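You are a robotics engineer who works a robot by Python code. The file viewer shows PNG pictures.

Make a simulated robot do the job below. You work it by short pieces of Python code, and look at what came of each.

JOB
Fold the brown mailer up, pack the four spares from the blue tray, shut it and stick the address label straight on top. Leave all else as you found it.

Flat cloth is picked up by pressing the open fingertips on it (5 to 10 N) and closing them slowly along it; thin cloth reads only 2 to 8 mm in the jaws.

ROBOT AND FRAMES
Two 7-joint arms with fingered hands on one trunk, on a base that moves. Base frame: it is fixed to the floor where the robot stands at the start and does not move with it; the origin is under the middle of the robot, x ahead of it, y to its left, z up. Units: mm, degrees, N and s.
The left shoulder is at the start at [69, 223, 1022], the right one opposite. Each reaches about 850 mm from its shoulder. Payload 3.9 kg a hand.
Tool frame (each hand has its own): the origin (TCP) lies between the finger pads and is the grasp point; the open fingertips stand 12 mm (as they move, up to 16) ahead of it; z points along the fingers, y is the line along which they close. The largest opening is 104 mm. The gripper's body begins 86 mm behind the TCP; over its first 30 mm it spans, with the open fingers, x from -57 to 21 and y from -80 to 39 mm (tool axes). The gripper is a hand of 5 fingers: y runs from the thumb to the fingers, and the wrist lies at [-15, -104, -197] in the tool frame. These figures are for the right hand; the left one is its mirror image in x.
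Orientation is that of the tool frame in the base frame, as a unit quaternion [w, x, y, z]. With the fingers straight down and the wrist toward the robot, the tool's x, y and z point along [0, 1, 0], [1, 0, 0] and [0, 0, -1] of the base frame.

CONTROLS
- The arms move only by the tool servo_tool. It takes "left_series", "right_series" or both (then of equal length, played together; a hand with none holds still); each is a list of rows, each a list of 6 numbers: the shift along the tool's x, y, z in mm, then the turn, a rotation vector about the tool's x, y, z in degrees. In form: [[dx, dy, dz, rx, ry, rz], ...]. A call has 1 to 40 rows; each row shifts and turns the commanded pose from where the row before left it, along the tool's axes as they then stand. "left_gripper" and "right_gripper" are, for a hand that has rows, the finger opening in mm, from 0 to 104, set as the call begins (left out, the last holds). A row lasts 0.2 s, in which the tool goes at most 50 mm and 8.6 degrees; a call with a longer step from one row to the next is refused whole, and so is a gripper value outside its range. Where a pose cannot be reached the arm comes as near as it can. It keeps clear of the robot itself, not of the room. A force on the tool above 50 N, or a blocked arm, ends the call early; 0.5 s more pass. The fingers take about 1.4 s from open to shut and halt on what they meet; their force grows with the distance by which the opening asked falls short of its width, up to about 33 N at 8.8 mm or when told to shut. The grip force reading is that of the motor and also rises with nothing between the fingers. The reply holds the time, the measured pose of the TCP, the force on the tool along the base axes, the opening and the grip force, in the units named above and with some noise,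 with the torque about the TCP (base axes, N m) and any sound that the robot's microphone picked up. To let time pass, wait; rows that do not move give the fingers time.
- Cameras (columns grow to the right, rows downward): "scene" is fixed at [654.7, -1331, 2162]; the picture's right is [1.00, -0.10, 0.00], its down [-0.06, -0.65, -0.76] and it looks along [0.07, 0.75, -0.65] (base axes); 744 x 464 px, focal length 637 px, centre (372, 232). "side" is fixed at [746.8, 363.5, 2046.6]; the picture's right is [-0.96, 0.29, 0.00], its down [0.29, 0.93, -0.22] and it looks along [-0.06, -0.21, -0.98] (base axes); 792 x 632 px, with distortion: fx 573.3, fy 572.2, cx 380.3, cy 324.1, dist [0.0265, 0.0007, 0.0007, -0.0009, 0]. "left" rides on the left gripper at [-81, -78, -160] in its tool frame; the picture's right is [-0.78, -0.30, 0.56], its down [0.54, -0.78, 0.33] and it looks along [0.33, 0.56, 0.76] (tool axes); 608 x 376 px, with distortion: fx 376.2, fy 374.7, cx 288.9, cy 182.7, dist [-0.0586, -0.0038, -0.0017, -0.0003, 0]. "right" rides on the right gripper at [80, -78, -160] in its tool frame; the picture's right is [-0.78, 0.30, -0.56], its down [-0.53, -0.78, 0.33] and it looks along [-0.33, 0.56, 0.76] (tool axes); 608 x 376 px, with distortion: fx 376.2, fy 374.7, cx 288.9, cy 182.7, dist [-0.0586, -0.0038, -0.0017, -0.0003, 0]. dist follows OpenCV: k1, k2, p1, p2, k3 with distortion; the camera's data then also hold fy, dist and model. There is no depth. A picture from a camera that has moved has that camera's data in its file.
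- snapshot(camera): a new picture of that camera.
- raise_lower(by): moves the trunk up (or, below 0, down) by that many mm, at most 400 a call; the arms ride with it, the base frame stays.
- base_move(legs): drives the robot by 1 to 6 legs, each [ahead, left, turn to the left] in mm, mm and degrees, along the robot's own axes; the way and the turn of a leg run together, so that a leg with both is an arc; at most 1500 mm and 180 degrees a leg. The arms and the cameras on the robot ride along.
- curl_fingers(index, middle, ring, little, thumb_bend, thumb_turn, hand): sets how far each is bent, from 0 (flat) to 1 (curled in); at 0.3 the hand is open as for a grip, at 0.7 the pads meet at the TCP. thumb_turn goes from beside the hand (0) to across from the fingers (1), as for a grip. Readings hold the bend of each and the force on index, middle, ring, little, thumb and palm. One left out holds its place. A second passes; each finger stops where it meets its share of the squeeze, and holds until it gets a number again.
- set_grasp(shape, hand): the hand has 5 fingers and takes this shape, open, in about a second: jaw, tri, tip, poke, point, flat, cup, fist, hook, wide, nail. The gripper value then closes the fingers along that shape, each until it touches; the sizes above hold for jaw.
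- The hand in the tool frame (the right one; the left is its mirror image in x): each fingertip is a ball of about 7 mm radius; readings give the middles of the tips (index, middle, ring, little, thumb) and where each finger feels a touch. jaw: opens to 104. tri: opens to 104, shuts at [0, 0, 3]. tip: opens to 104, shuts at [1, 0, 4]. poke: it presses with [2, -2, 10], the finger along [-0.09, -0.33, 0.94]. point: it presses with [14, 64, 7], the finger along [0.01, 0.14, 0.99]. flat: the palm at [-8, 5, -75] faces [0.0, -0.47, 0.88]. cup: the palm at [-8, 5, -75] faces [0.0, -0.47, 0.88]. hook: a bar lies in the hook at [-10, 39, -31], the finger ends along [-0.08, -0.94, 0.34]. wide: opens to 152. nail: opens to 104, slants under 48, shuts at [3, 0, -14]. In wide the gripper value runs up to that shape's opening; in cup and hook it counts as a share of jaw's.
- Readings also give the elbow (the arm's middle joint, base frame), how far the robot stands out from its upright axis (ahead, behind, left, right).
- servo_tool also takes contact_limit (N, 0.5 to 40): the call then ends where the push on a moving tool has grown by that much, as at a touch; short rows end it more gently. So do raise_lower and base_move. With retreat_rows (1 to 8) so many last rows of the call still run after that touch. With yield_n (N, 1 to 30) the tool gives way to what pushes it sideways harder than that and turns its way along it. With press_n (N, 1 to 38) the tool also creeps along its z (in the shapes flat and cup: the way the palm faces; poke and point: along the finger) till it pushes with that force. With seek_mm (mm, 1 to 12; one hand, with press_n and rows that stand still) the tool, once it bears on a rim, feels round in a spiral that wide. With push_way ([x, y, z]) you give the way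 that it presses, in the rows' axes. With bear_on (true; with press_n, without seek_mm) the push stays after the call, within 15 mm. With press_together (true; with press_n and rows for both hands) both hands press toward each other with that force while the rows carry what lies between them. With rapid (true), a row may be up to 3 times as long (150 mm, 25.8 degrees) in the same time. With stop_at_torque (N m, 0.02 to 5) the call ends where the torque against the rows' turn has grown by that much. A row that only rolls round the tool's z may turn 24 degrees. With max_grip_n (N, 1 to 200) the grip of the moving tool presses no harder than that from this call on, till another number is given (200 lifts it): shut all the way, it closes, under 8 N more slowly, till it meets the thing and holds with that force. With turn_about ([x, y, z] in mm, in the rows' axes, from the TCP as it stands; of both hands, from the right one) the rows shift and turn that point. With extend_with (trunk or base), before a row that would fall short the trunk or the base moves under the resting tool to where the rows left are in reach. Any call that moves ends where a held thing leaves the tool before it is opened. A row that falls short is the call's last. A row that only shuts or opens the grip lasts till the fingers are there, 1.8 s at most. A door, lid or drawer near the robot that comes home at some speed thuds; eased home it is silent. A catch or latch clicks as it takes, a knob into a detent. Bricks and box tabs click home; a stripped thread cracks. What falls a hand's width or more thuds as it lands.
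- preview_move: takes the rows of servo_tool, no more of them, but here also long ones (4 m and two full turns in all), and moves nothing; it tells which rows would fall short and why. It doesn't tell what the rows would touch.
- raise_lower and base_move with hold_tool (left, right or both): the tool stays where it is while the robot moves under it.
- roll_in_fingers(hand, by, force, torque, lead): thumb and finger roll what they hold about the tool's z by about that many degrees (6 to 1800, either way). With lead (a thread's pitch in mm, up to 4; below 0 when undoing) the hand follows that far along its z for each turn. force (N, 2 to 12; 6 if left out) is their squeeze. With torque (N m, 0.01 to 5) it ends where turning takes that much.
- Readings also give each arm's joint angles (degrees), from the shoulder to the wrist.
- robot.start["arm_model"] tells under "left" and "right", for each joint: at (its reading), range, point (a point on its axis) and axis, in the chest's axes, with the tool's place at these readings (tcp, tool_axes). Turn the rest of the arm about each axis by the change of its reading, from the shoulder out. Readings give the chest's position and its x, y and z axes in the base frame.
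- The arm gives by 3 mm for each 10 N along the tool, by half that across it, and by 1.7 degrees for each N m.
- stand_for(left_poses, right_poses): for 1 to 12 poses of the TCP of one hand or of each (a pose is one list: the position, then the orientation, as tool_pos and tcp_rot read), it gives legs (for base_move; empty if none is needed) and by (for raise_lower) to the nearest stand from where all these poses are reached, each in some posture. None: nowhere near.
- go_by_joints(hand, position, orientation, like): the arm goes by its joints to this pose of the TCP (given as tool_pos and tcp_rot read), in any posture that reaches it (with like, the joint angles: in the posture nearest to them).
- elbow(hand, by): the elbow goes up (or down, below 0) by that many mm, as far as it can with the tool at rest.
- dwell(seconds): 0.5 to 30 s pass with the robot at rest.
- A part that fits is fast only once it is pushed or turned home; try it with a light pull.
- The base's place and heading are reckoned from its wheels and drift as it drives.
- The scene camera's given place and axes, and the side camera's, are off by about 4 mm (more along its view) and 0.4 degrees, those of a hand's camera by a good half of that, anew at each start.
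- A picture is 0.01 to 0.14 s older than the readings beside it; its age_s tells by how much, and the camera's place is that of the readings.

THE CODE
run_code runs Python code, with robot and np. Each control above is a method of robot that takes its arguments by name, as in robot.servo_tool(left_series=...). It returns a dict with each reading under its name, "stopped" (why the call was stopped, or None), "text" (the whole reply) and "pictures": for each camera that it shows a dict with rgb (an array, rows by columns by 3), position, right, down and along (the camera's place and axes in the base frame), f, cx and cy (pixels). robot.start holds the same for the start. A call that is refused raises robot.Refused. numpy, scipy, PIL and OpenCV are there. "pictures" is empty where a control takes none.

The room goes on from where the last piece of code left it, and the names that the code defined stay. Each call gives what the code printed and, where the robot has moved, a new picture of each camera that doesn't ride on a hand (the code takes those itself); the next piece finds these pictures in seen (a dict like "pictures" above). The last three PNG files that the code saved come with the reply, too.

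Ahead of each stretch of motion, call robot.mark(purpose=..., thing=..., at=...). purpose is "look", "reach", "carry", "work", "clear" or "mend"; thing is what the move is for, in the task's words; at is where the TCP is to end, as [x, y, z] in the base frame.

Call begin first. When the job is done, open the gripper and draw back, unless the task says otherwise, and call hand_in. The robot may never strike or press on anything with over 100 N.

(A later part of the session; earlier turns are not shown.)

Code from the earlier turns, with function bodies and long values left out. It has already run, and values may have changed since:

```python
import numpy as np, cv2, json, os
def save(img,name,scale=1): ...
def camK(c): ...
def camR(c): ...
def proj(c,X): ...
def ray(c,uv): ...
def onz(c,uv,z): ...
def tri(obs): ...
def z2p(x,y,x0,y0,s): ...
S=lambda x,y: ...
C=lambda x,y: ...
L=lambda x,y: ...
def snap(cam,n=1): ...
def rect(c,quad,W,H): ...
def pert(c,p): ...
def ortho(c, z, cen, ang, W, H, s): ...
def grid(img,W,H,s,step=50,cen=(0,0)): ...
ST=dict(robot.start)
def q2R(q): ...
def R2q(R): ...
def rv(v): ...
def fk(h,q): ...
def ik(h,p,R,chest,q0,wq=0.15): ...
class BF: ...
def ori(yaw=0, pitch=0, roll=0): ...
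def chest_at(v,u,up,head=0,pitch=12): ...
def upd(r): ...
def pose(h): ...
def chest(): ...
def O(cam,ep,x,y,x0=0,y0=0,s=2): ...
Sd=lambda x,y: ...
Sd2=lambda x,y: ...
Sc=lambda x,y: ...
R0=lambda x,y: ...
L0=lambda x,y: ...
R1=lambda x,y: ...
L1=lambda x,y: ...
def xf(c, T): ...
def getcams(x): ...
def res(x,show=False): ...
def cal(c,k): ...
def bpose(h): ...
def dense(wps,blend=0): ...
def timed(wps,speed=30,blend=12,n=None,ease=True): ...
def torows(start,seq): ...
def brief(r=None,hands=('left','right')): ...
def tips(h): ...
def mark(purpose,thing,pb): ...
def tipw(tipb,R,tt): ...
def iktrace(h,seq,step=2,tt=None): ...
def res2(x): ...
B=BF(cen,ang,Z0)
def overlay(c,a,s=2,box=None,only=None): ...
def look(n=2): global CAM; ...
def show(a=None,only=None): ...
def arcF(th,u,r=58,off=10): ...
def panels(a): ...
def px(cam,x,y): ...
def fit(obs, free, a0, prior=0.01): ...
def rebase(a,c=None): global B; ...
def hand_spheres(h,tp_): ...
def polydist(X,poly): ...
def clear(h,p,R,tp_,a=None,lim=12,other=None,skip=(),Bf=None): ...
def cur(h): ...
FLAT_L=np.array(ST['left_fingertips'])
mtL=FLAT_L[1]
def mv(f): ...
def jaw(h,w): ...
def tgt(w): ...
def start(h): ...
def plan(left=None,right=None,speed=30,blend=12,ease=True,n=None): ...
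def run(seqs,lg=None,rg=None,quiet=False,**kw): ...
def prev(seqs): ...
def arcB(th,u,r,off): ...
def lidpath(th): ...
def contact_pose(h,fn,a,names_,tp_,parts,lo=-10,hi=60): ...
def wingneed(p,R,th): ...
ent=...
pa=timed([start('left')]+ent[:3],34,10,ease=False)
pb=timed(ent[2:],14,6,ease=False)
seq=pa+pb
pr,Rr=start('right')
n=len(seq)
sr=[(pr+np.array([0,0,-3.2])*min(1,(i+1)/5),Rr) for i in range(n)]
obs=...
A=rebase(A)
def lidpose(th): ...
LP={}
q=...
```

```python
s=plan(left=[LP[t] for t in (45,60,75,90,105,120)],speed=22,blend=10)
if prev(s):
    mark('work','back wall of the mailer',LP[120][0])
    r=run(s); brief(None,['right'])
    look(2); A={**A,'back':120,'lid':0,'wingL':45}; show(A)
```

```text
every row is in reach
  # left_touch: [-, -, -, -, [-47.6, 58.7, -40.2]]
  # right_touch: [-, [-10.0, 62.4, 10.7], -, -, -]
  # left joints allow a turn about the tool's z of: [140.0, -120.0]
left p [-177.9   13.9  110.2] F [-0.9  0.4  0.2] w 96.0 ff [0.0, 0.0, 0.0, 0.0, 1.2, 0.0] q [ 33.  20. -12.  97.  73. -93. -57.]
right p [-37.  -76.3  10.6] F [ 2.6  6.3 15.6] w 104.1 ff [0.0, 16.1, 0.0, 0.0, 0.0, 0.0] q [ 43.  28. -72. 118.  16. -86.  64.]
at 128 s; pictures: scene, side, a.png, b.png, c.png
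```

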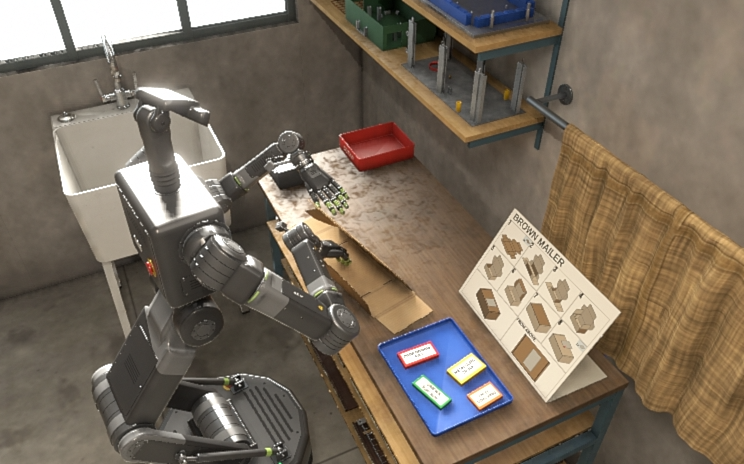

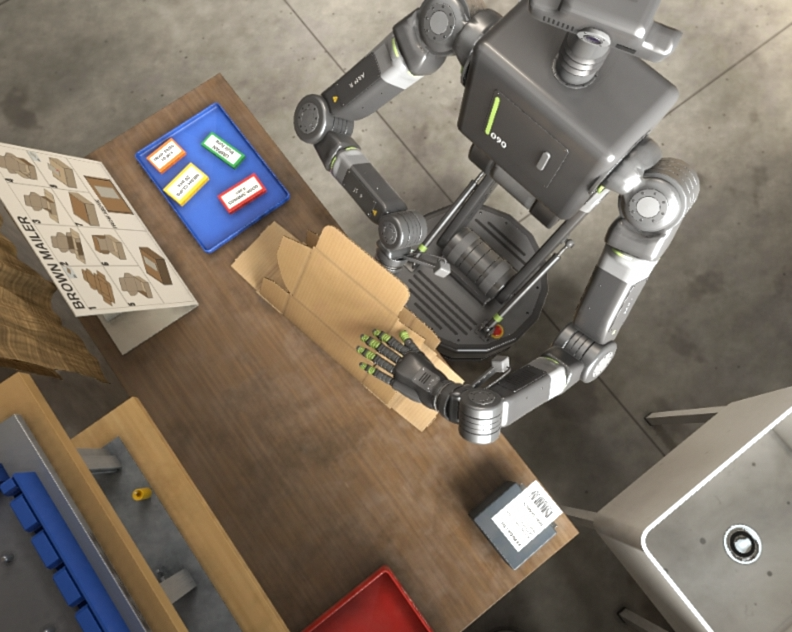

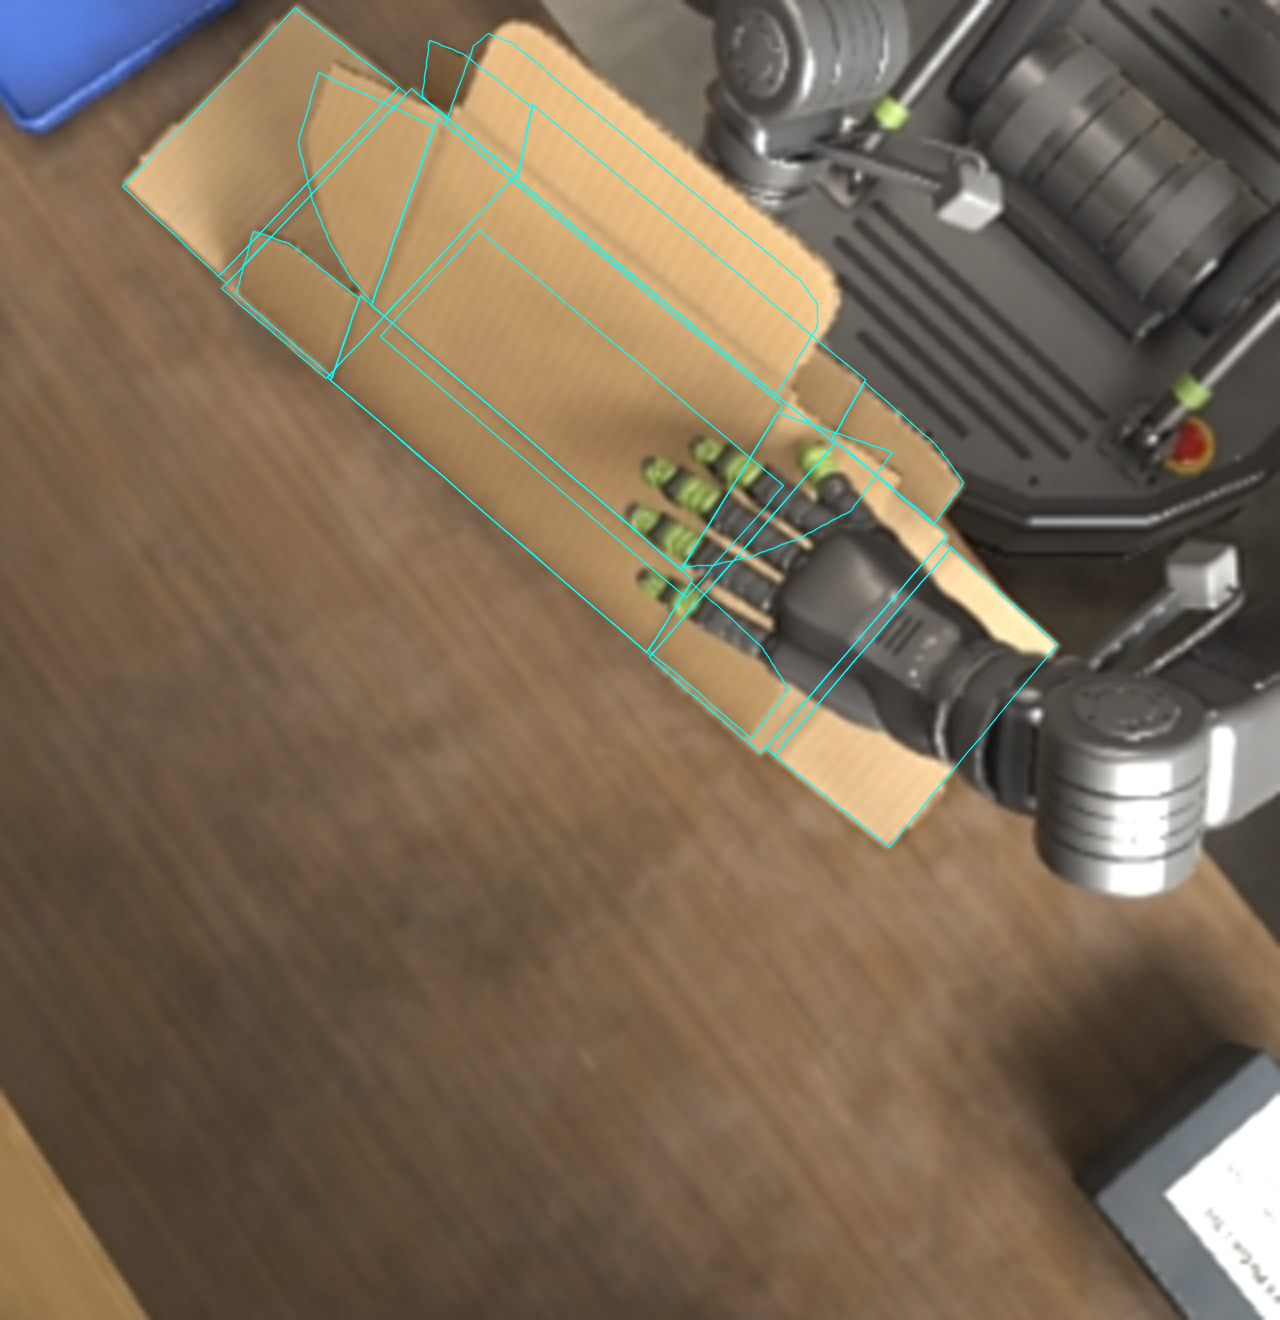

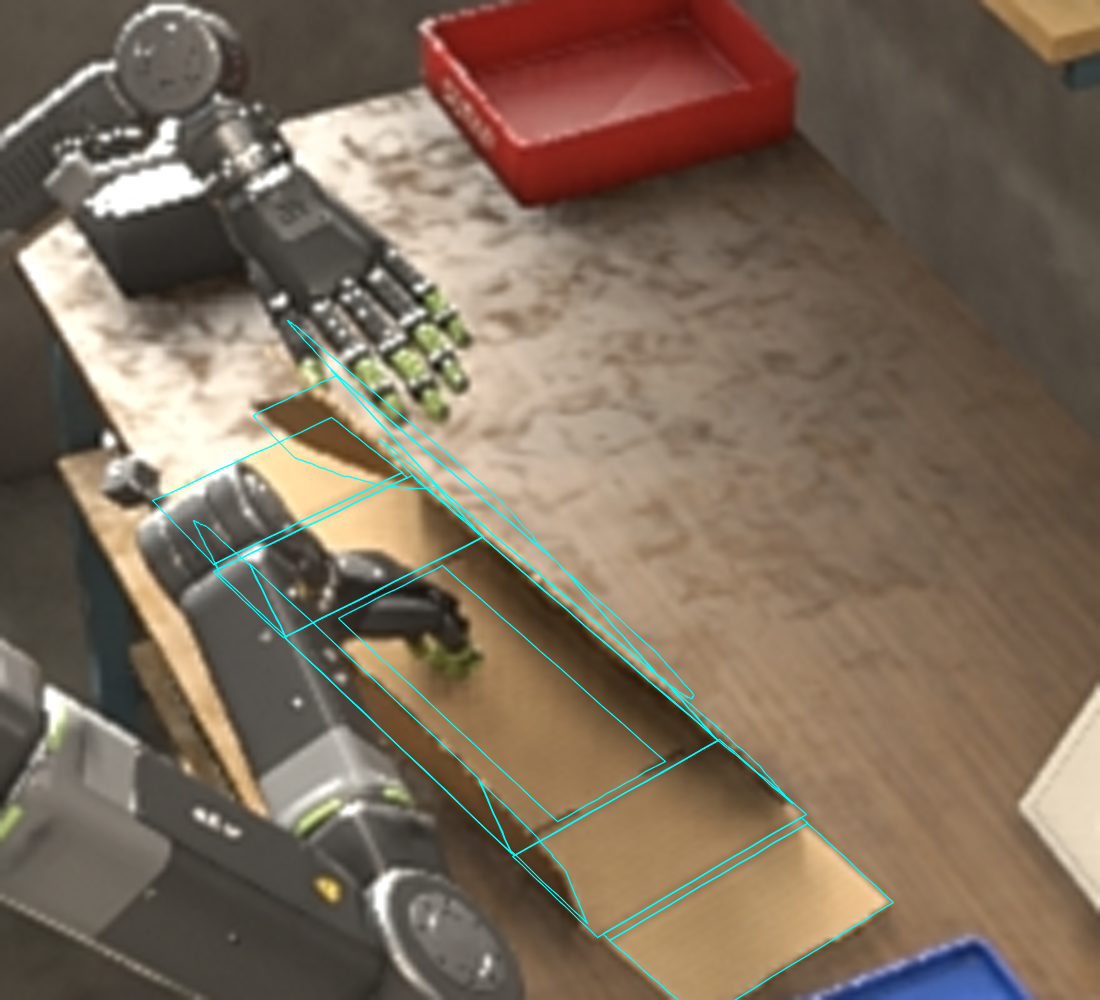

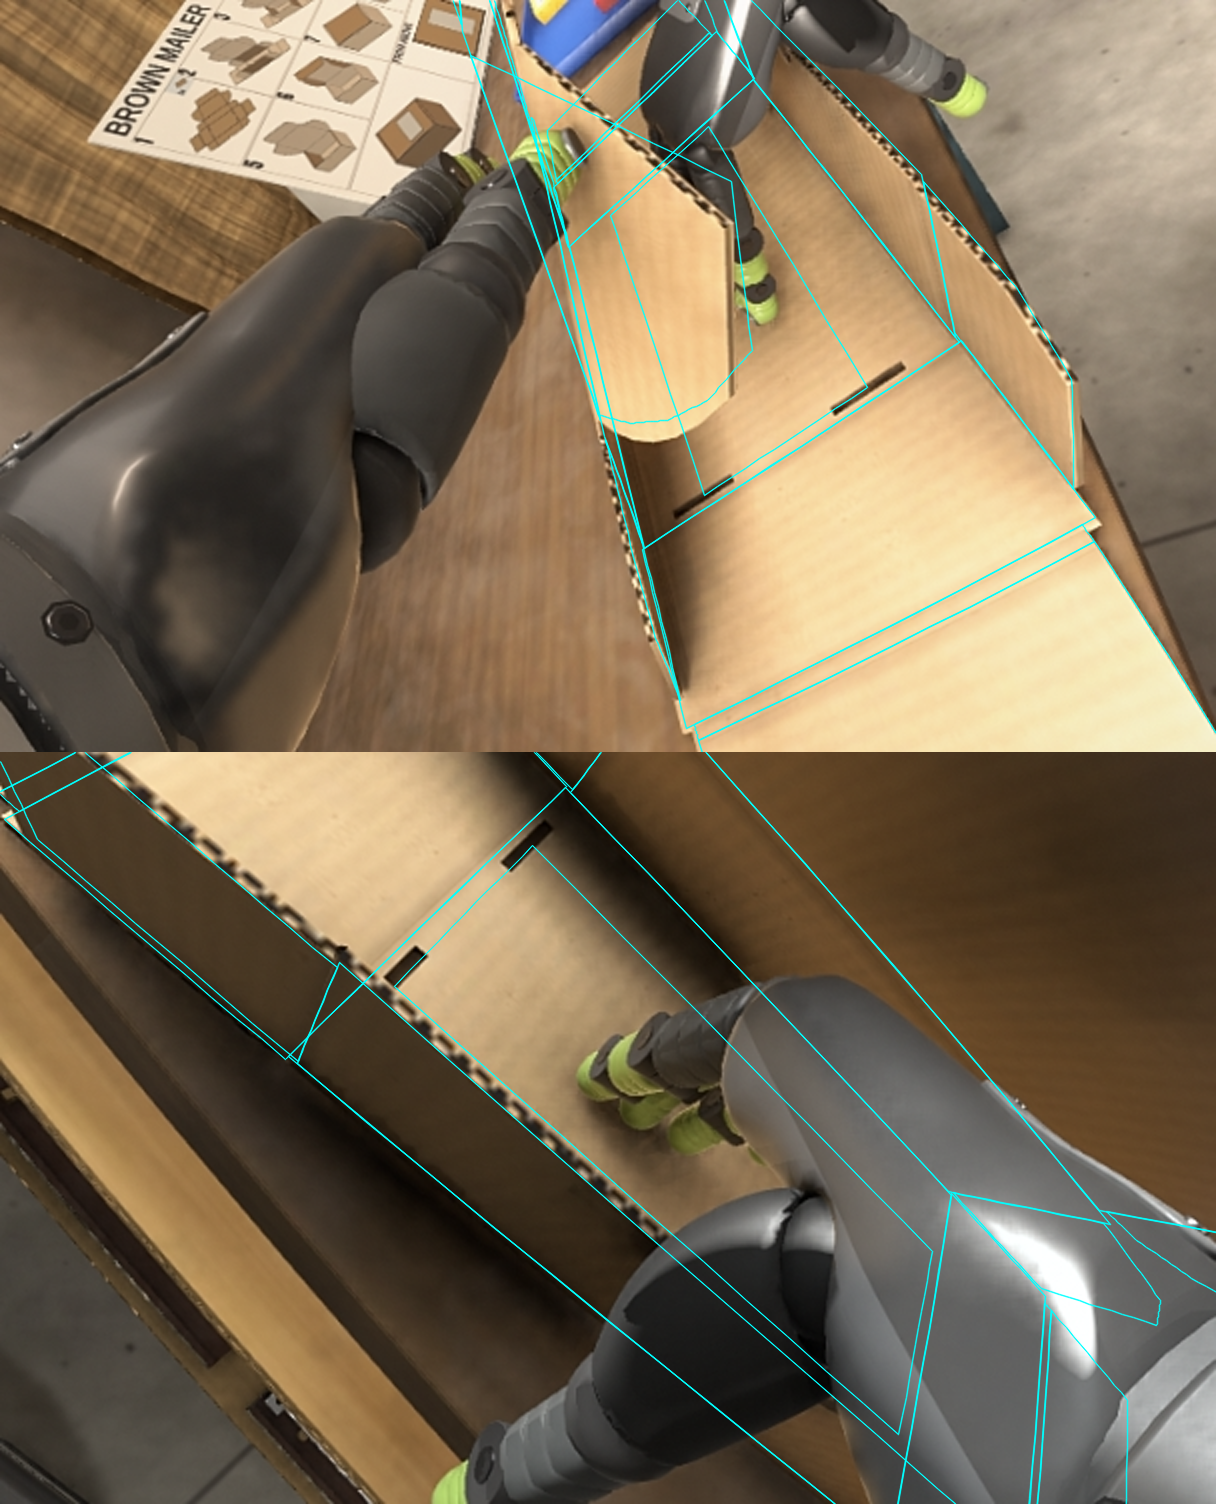

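```python
obs=[('side','lid',2,462,108),('side','wingR',5,333,64),('side','lid',3,797,392),('side','wingL',5,900,478),('side','inR',1,296,6),('side','inR',2,122,184),('side','inL',1,1057,646),('side','inL',2,889,847),
('left','wingL',5,732,226),('left','wingL',4,735,395),('scene','wingL',5,256,403)]
A=fit(obs,['du','dv','yaw','back','lid','wingL'],A)
pr,Rr=start('right'); tR=np.array(ST['right_fingertips'])
def turn_about_tip(p,R,tt,dR): 
    c=p+R@tt; R2=dR@R; return c-R2@tt,R2
for dp in(0,7):
    pa,Ra=turn_about_tip(*bpose('right'),tR[1],rv([dp,0,0]))
    for th in(132,136,139):
        print(dp,th,clear('right',pa,Ra,tR,{**A,'back':th},lim=10,skip=('base',)))
```

```text
{'front': 73.6, 'du': -0.3, 'dv': -0.1, 'yaw': -0.2, 'back': 119.7, 'lid': 5.4, 'frontL': 0, 'frontR': 0, 'rx': 0, 'dz': 0, 'wingL': 31.1, 'backL': 0}
res [1.7 0.1 0.  1.  0.3 0.5 0.2 0.4 0.2 0.1 1.3]
0 132 {'wrist/tuck': -19, 'flange/tuck': -6, 'index_tip/table': 2, 'middle_tip/table': 2, 'ring_tip/table': 6, 'flange/lid': 10}
0 136 {'wrist/tuck': -28, 'flange/tuck': -25, 'flange/lid': -4, 'palm/lid': 0, 'cam/tuck': 0, 'index_tip/table': 2}
0 139 {'flange/tuck': -40, 'wrist/tuck': -25, 'cam/tuck': -14, 'flange/lid': -12, 'palm/lid': -9, 'ring/lid': -6}
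7 132 {'index_tip/table': 2, 'middle_tip/table': 2, 'thumb_tip/table': 5, 'palm/front': 6, 'ring_tip/table': 6, 'wrist/tuck': 7}
7 136 {'wrist/tuck': -9, 'flange/tuck': -1, 'index_tip/table': 2, 'middle_tip/table': 2, 'thumb_tip/table': 5, 'palm/front': 6}
7 139 {'wrist/tuck': -19, 'flange/tuck': -16, 'palm/lid': 2, 'index_tip/table': 2, 'middle_tip/table': 2, 'ring/lid': 4}
at 128 s; pictures: none, as the robot has not moved
```

```python
def lp2(th,r,R,lid=3):
    return contact_pose('left',lambda off:tipw(arcB(th,-78,r,off),R,mtL),{**A,'back':th,'lid':lid},['lid','wingL'],FLAT_L,['index','middle','ring','thumb'],hi=70)
(pa,Ra),o1=lp2(128,140,ori(-87,12,-6),4); (pb,Rb),o2=lp2(135,122,ori(-87,12,-16),3)
print(o1,o2,clear('left',pb,Rb,FLAT_L,{**A,'back':135,'lid':3},lim=10))
p2,R2=turn_about_tip(pr,Rr,tR[1],rv([11,0,0]))
pa_,Ra_=turn_about_tip(*bpose('right'),tR[1],rv([11,0,0]))
print(clear('right',pa_,Ra_,tR,{**A,'back':135,'lid':3},lim=10,skip=('base',)))
s=plan(left=[(pa,Ra),(pb,Rb)],speed=9); n=len(s['left'])
s['right']=[turn_about_tip(pr,Rr,tR[1],rv([11*min(1,(i+1)/(0.55*n)),0,0])) for i in range(n)]
s['left']+= [s['left'][-1]]*6; s['right']+=[s['right'][-1]]*6
if prev(s):
    mark('work','back wall of the mailer',pb)
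    r=run(s)
    look(2); A={**A,'back':135,'lid':3}; show(A)
```

```text
18.0 14.0 {'index_tip/lid': 0, 'index/lid': 7, 'middle_tip/lid': 7, 'index/wingL': 7, 'index_tip/wingL': 7, 'thumb_tip/wingL': 7}
{'palm/front': -2, 'index_tip/table': 2, 'middle_tip/table': 2, 'thumb_tip/table': 4, 'ring_tip/table': 6}
every row is in reach
right off aim by [-1.   2.9 12. ]
  # left_mean force: [0.42, 0.22, 0.66]
  # left_touch: [[-13.5, 95.4, -19.2], -, -, -, -]
  # right_mean force: [2.68, 0.32, 15.39]
  # right_touch: [-, [-7.4, 62.1, 11.7], -, -, -]
  # left joints allow a turn about the tool's z of: [130.0, -110.0]
  # right joints allow a turn about the tool's z of: [70.0, -210.0]
left p [-176.7  -28.1   58.7] F [-0.5  0.8  0.6] w 0.0 ff [1.0, 0.0, 0.1, 0.1, 0.0, 0.0] q [ 31.  19. -14.  88.  77. -98. -47.]
right p [-36.5 -78.5   0.2] F [ 1.7  1.5 16.1] w 104.1 ff [0.0, 16.2, 0.1, 0.0, 0.1, 0.1] q [ 38.  29. -77. 120.  -2. -82.  68.]
at 134 s; pictures: scene, side, a.png, b.png, c.png
```

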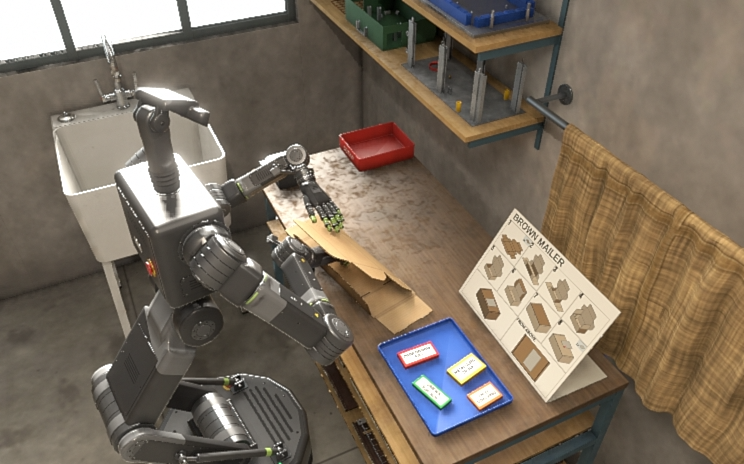

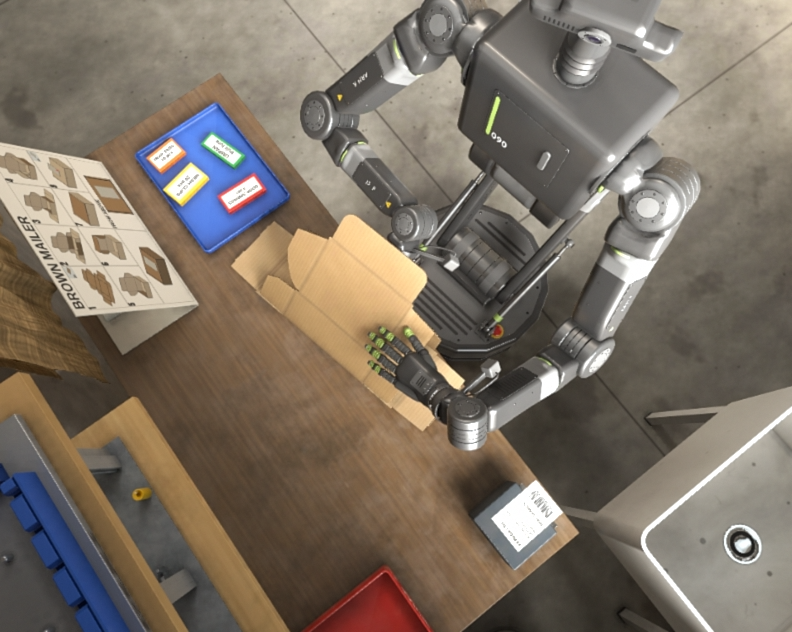

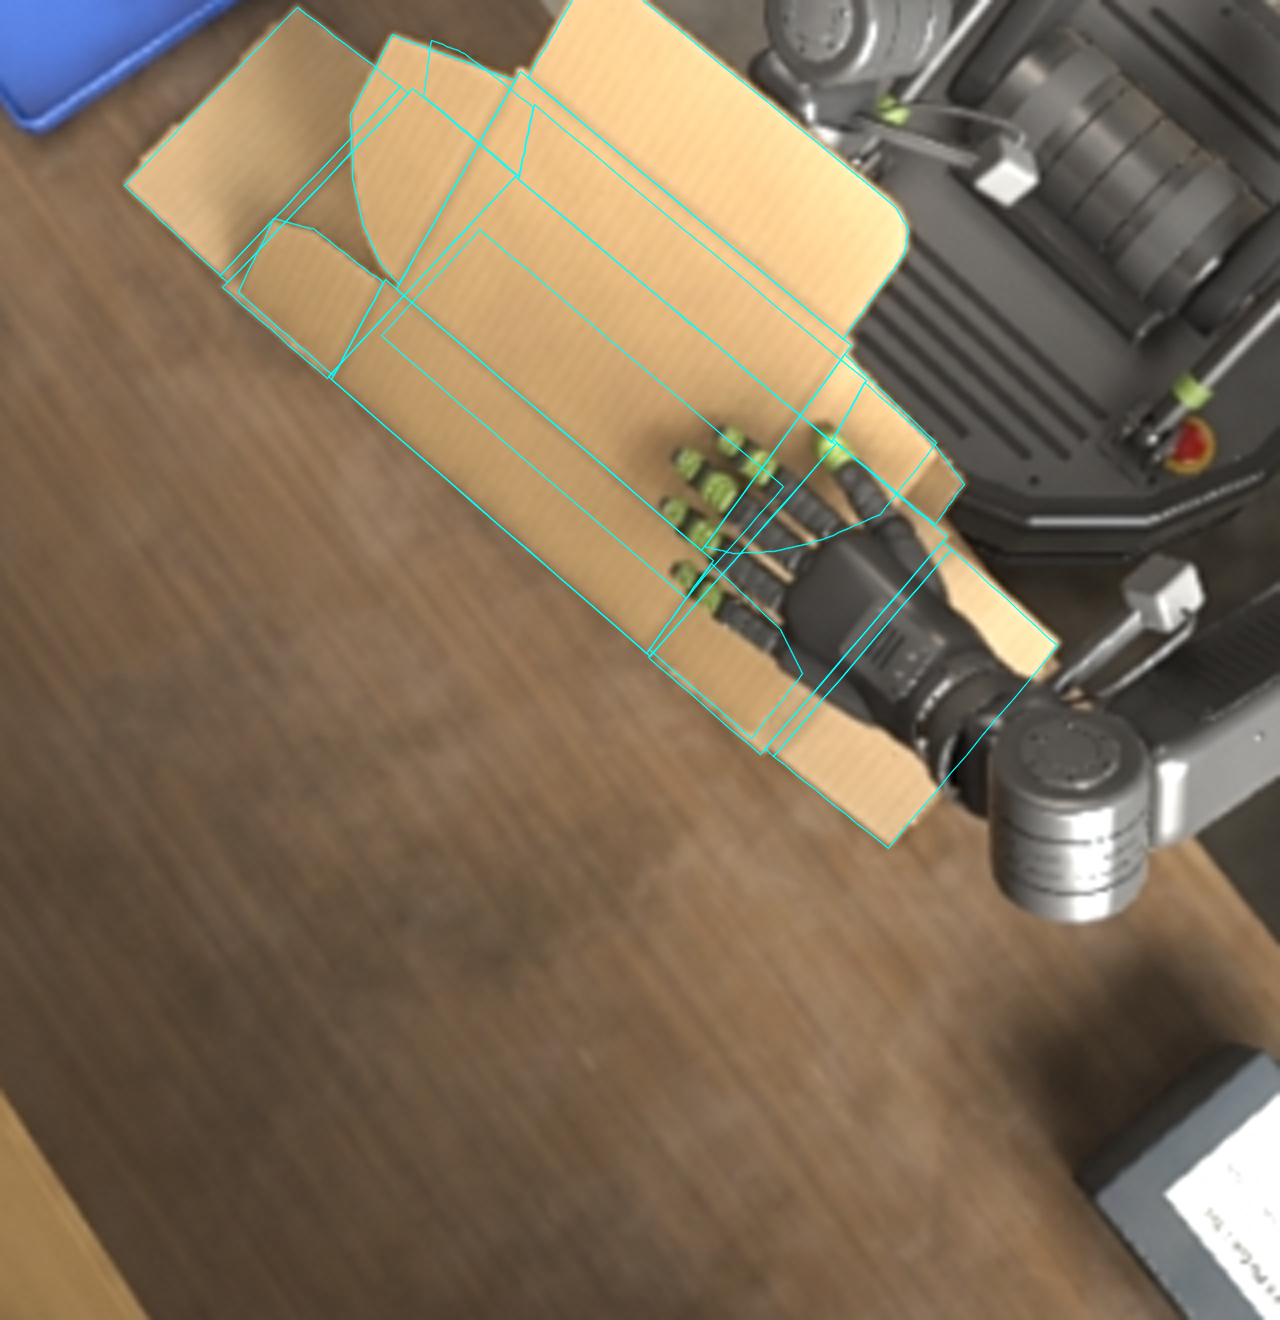

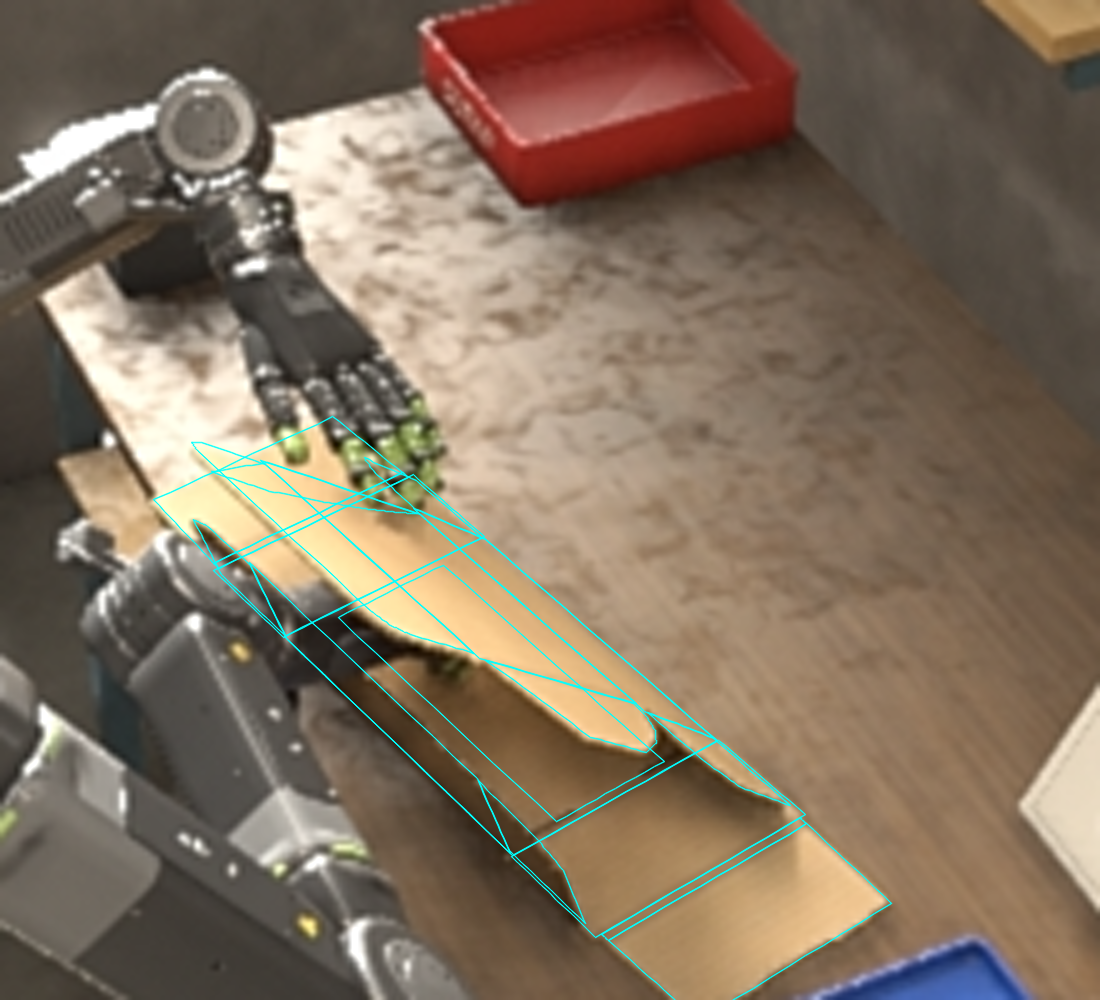

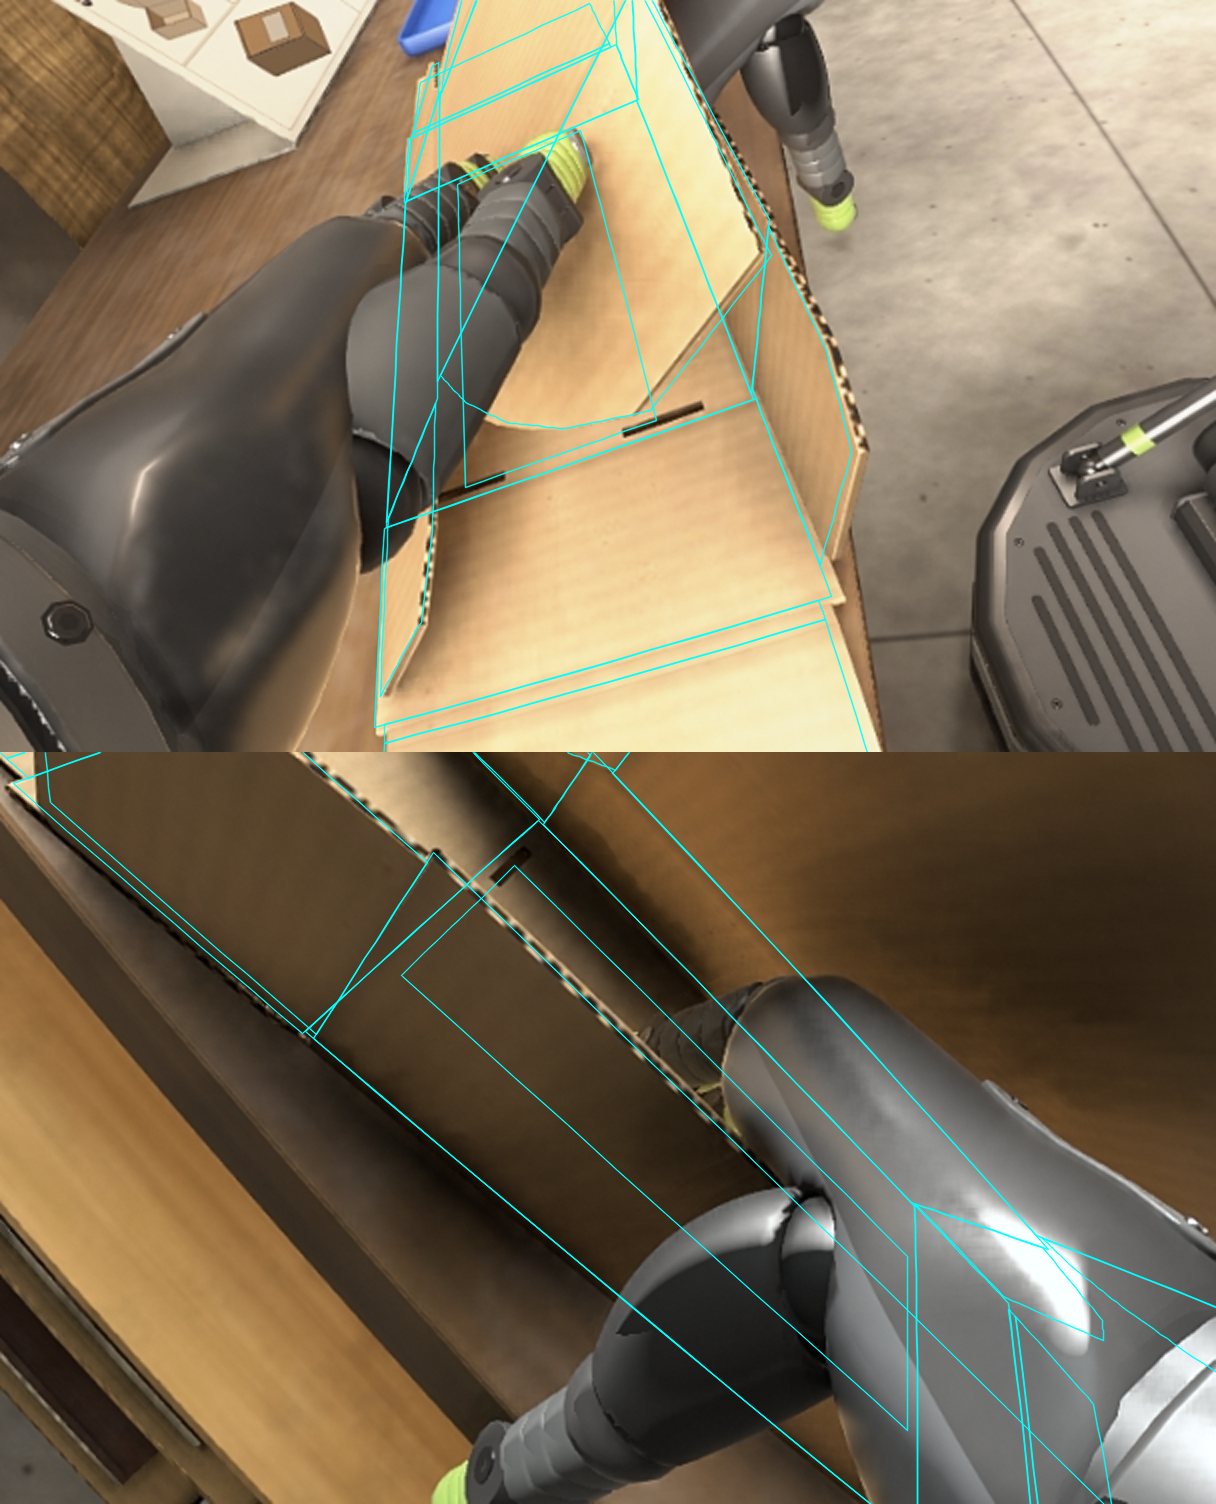

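```python
print(np.array(ST['left_fingertips']), ST.get('left_finger bends'))
rel=[lp2(118,124,ori(-88,13,-10),2)[0],lp2(98,124,ori(-90,15,-3),1)[0],lp2(80,122,ori(-92,16,0),0)[0]]
rel+=[tipw((-150,168,88),ori(-92,16),mtL),tipw((-152,140,26),ori(-92,15),mtL)]
s=plan(left=rel,speed=24,blend=15)
q=np.array(ST['left_joint angles'],float)
for p,R in s['left'][5:]:
    q,e,ea,pp=ik('left',B.w(p),B.R@R,chest(),q)
    print(np.round(p+R@mtL),np.round(q),[clear('left',p,R,FLAT_L,{**A,'back':b,'lid':0,'wingL':22},lim=7) for b in(64,72)])
prev(s)
```

```text
[[-12.7  96.4 -24.7]
 [ 10.4 105.5 -19.8]
 [ 32.   96.5 -24.2]
 [ 55.8  74.2 -36.2]
 [-39.3  55.6 -47. ]] None
[-78.  96. 127.] [ 52.  25. -35.  65.  91. -83. -65.] [{'little_tip/wingL': -8, 'little/wingL': -8, 'little_tip/lid': -3, 'ring/wingL': -1, 'palm/wingL': 2}, {'palm/wingL': -12, 'ring/wingL': -11, 'ring_tip/lid': -8, 'middle/wingL': -8, 'ring/lid': -6, 'ring_tip/wingL': -5}]
[-78. 115. 123.] [ 57.  25. -43.  57.  98. -79. -72.] [{'ring/wingL': -11, 'palm/wingL': -10, 'ring_tip/lid': -7, 'middle/wingL': -5, 'ring/lid': -4, 'ring_tip/wingL': -3}, {'middle/wingL': -11, 'middle_tip/lid': -7, 'palm/wingL': -7, 'middle/lid': -6, 'index/wingL': -6, 'middle_tip/wingL': 0}]
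[-80. 132. 116.] [ 60.  22. -46.  47. 100. -79. -79.] [{'middle/wingL': -10, 'middle_tip/lid': -8, 'middle/lid': -5, 'index/wingL': -4, 'palm/wingL': -4, 'middle_tip/wingL': -1}, {'index/wingL': -10, 'thumb/wingL': -5, 'thumb_tip/wingL': -5, 'index_tip/wingL': -4, 'index_tip/lid': -3, 'index/lid': -2}]
[-89. 145. 109.] [ 63.  20. -46.  38. 101. -80. -85.] [{'index/wingL': -11, 'index_tip/wingL': -5, 'middle/lid': -2, 'middle/wingL': -2, 'middle_tip/lid': -1, 'middle_tip/wingL': -1}, {'thumb_tip/wingL': -7, 'index_tip/lid': -1, 'index_tip/wingL': -1, 'index/wingL': 0, 'thumb/wingL': 1, 'index/lid': 4}]
[-108.  153.  102.] [ 65.  18. -44.  29. 100. -83. -91.] [{'index_tip/wingL': -3, 'index/wingL': 0, 'thumb_tip/wingL': 2, 'index_tip/lid': 4}, {'thumb_tip/wingL': 3}]
[-127.  160.   95.] [  69.   15.  -41.   16.   97.  -86. -100.] [{}, {}]
[-143.  164.   86.] [  71.   13.  -36.    8.   92.  -86. -105.] [{}, {}]
[-150.  159.   69.] [  69.   14.  -32.    8.   88.  -86. -107.] [{}, {}]
[-151.  150.   49.] [  67.   14.  -30.    8.   86.  -85. -108.] [{}, {}]
[-152.  143.   33.] [  66.   14.  -29.    8.   85.  -85. -109.] [{}, {}]
[-152.  140.   26.] [  65.   14.  -28.    8.   84.  -84. -110.] [{}, {}]
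left hand would fall short: row 12 (row 12: the arm is stretched; short by 8.0 mm and 0.0 degrees; another posture of the arm reaches the last pose; with extend_with the robot looks for a place from which the rows are in reach)
at 134 s; pictures: scene, side
```

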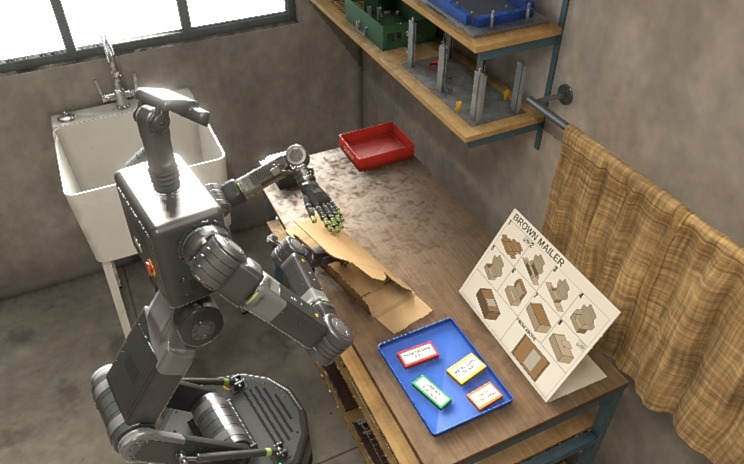

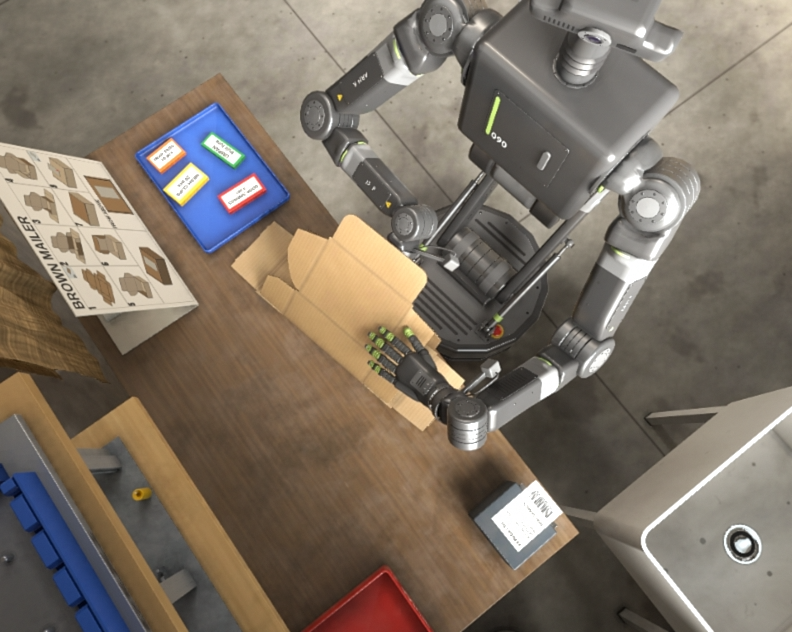

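```python
rel=[lp2(118,124,ori(-86,12,-10),2)[0],lp2(98,122,ori(-85,12,-3),1)[0],lp2(80,118,ori(-83,11,0),0)[0]]
rel+=[tipw((-160,162,84),ori(-81,9),mtL),tipw((-166,136,24),ori(-81,9),mtL)]
s=plan(left=rel,speed=24,blend=15)
q=np.array(ST['left_joint angles'],float)
for p,R in s['left'][8:]:
    q,e,ea,pp=ik('left',B.w(p),B.R@R,chest(),q)
    print(np.round(p+R@mtL),np.round(q),[clear('left',p,R,FLAT_L,{**A,'back':b,'lid':0,'wingL':22},lim=7) for b in(62,70)])
ok=prev(s)
if ok:
    mark('reach','back-left corner flap',rel[-1][0])
    r=run(s); brief(None,['right'])
    look(2); A={**A,'back':68,'lid':0,'wingL':22}; show(A)
```

```text
[-91. 156. 103.] [ 55.  21. -33.  55.  82. -79. -68.] [{'index/wingL': -11, 'index_tip/lid': -7, 'index_tip/wingL': -6, 'palm/wingL': 0, 'middle/lid': 2, 'middle/wingL': 2}, {'thumb/wingL': -9, 'thumb_tip/wingL': -8, 'index_tip/lid': 2, 'index/wingL': 2, 'index_tip/wingL': 2, 'index/lid': 3}]
[-112.  159.   97.] [ 57.  25. -41.  54.  90. -75. -69.] [{'index/wingL': -3, 'index_tip/wingL': -3, 'index_tip/lid': 4, 'thumb_tip/wingL': 6}, {'thumb_tip/wingL': -6}]
[-133.  160.   91.] [ 58.  28. -44.  53.  94. -74. -71.] [{}, {}]
[-152.  160.   83.] [ 57.  30. -46.  52.  96. -74. -73.] [{}, {}]
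[-161.  154.   67.] [ 56.  31. -46.  52.  96. -73. -74.] [{}, {}]
[-164.  146.   47.] [ 53.  31. -45.  53.  96. -72. -76.] [{'index_tip/backL': 3, 'index/backL': 5}, {}]
[-165.  139.   31.] [ 51.  31. -44.  53.  96. -71. -77.] [{'index/backL': -2, 'index_tip/backL': -1}, {'index/backL': 6, 'index_tip/backL': 7}]
[-166.  136.   24.] [ 50.  31. -44.  53.  95. -70. -77.] [{'index/backL': -1, 'index_tip/backL': 0}, {'index/backL': 6, 'index_tip/backL': 6}]
every row is in reach
  # right_touch: [-, [-7.6, 62.0, 10.6], -, -, -]
  # left joints allow a turn about the tool's z of: [30.0, -210.0]
left p [-265.6  109.7  -12.5] F [-0.2 -0.2 -0.3] w 0.0 ff [0.1, 0.0, 0.1, 0.0, 0.0, 0.0] q [ 43.  21. -15.  55.  71. -84. -78.]
right p [-36.6 -78.5   0. ] F [ 1.5  1.6 15.6] w 104.0 ff [0.0, 16.2, 0.0, 0.0, 0.1, 0.0] q [ 38.  29. -77. 120.  -2. -82.  68.]
at 137 s; pictures: scene, side, a.png, b.png, c.png
```

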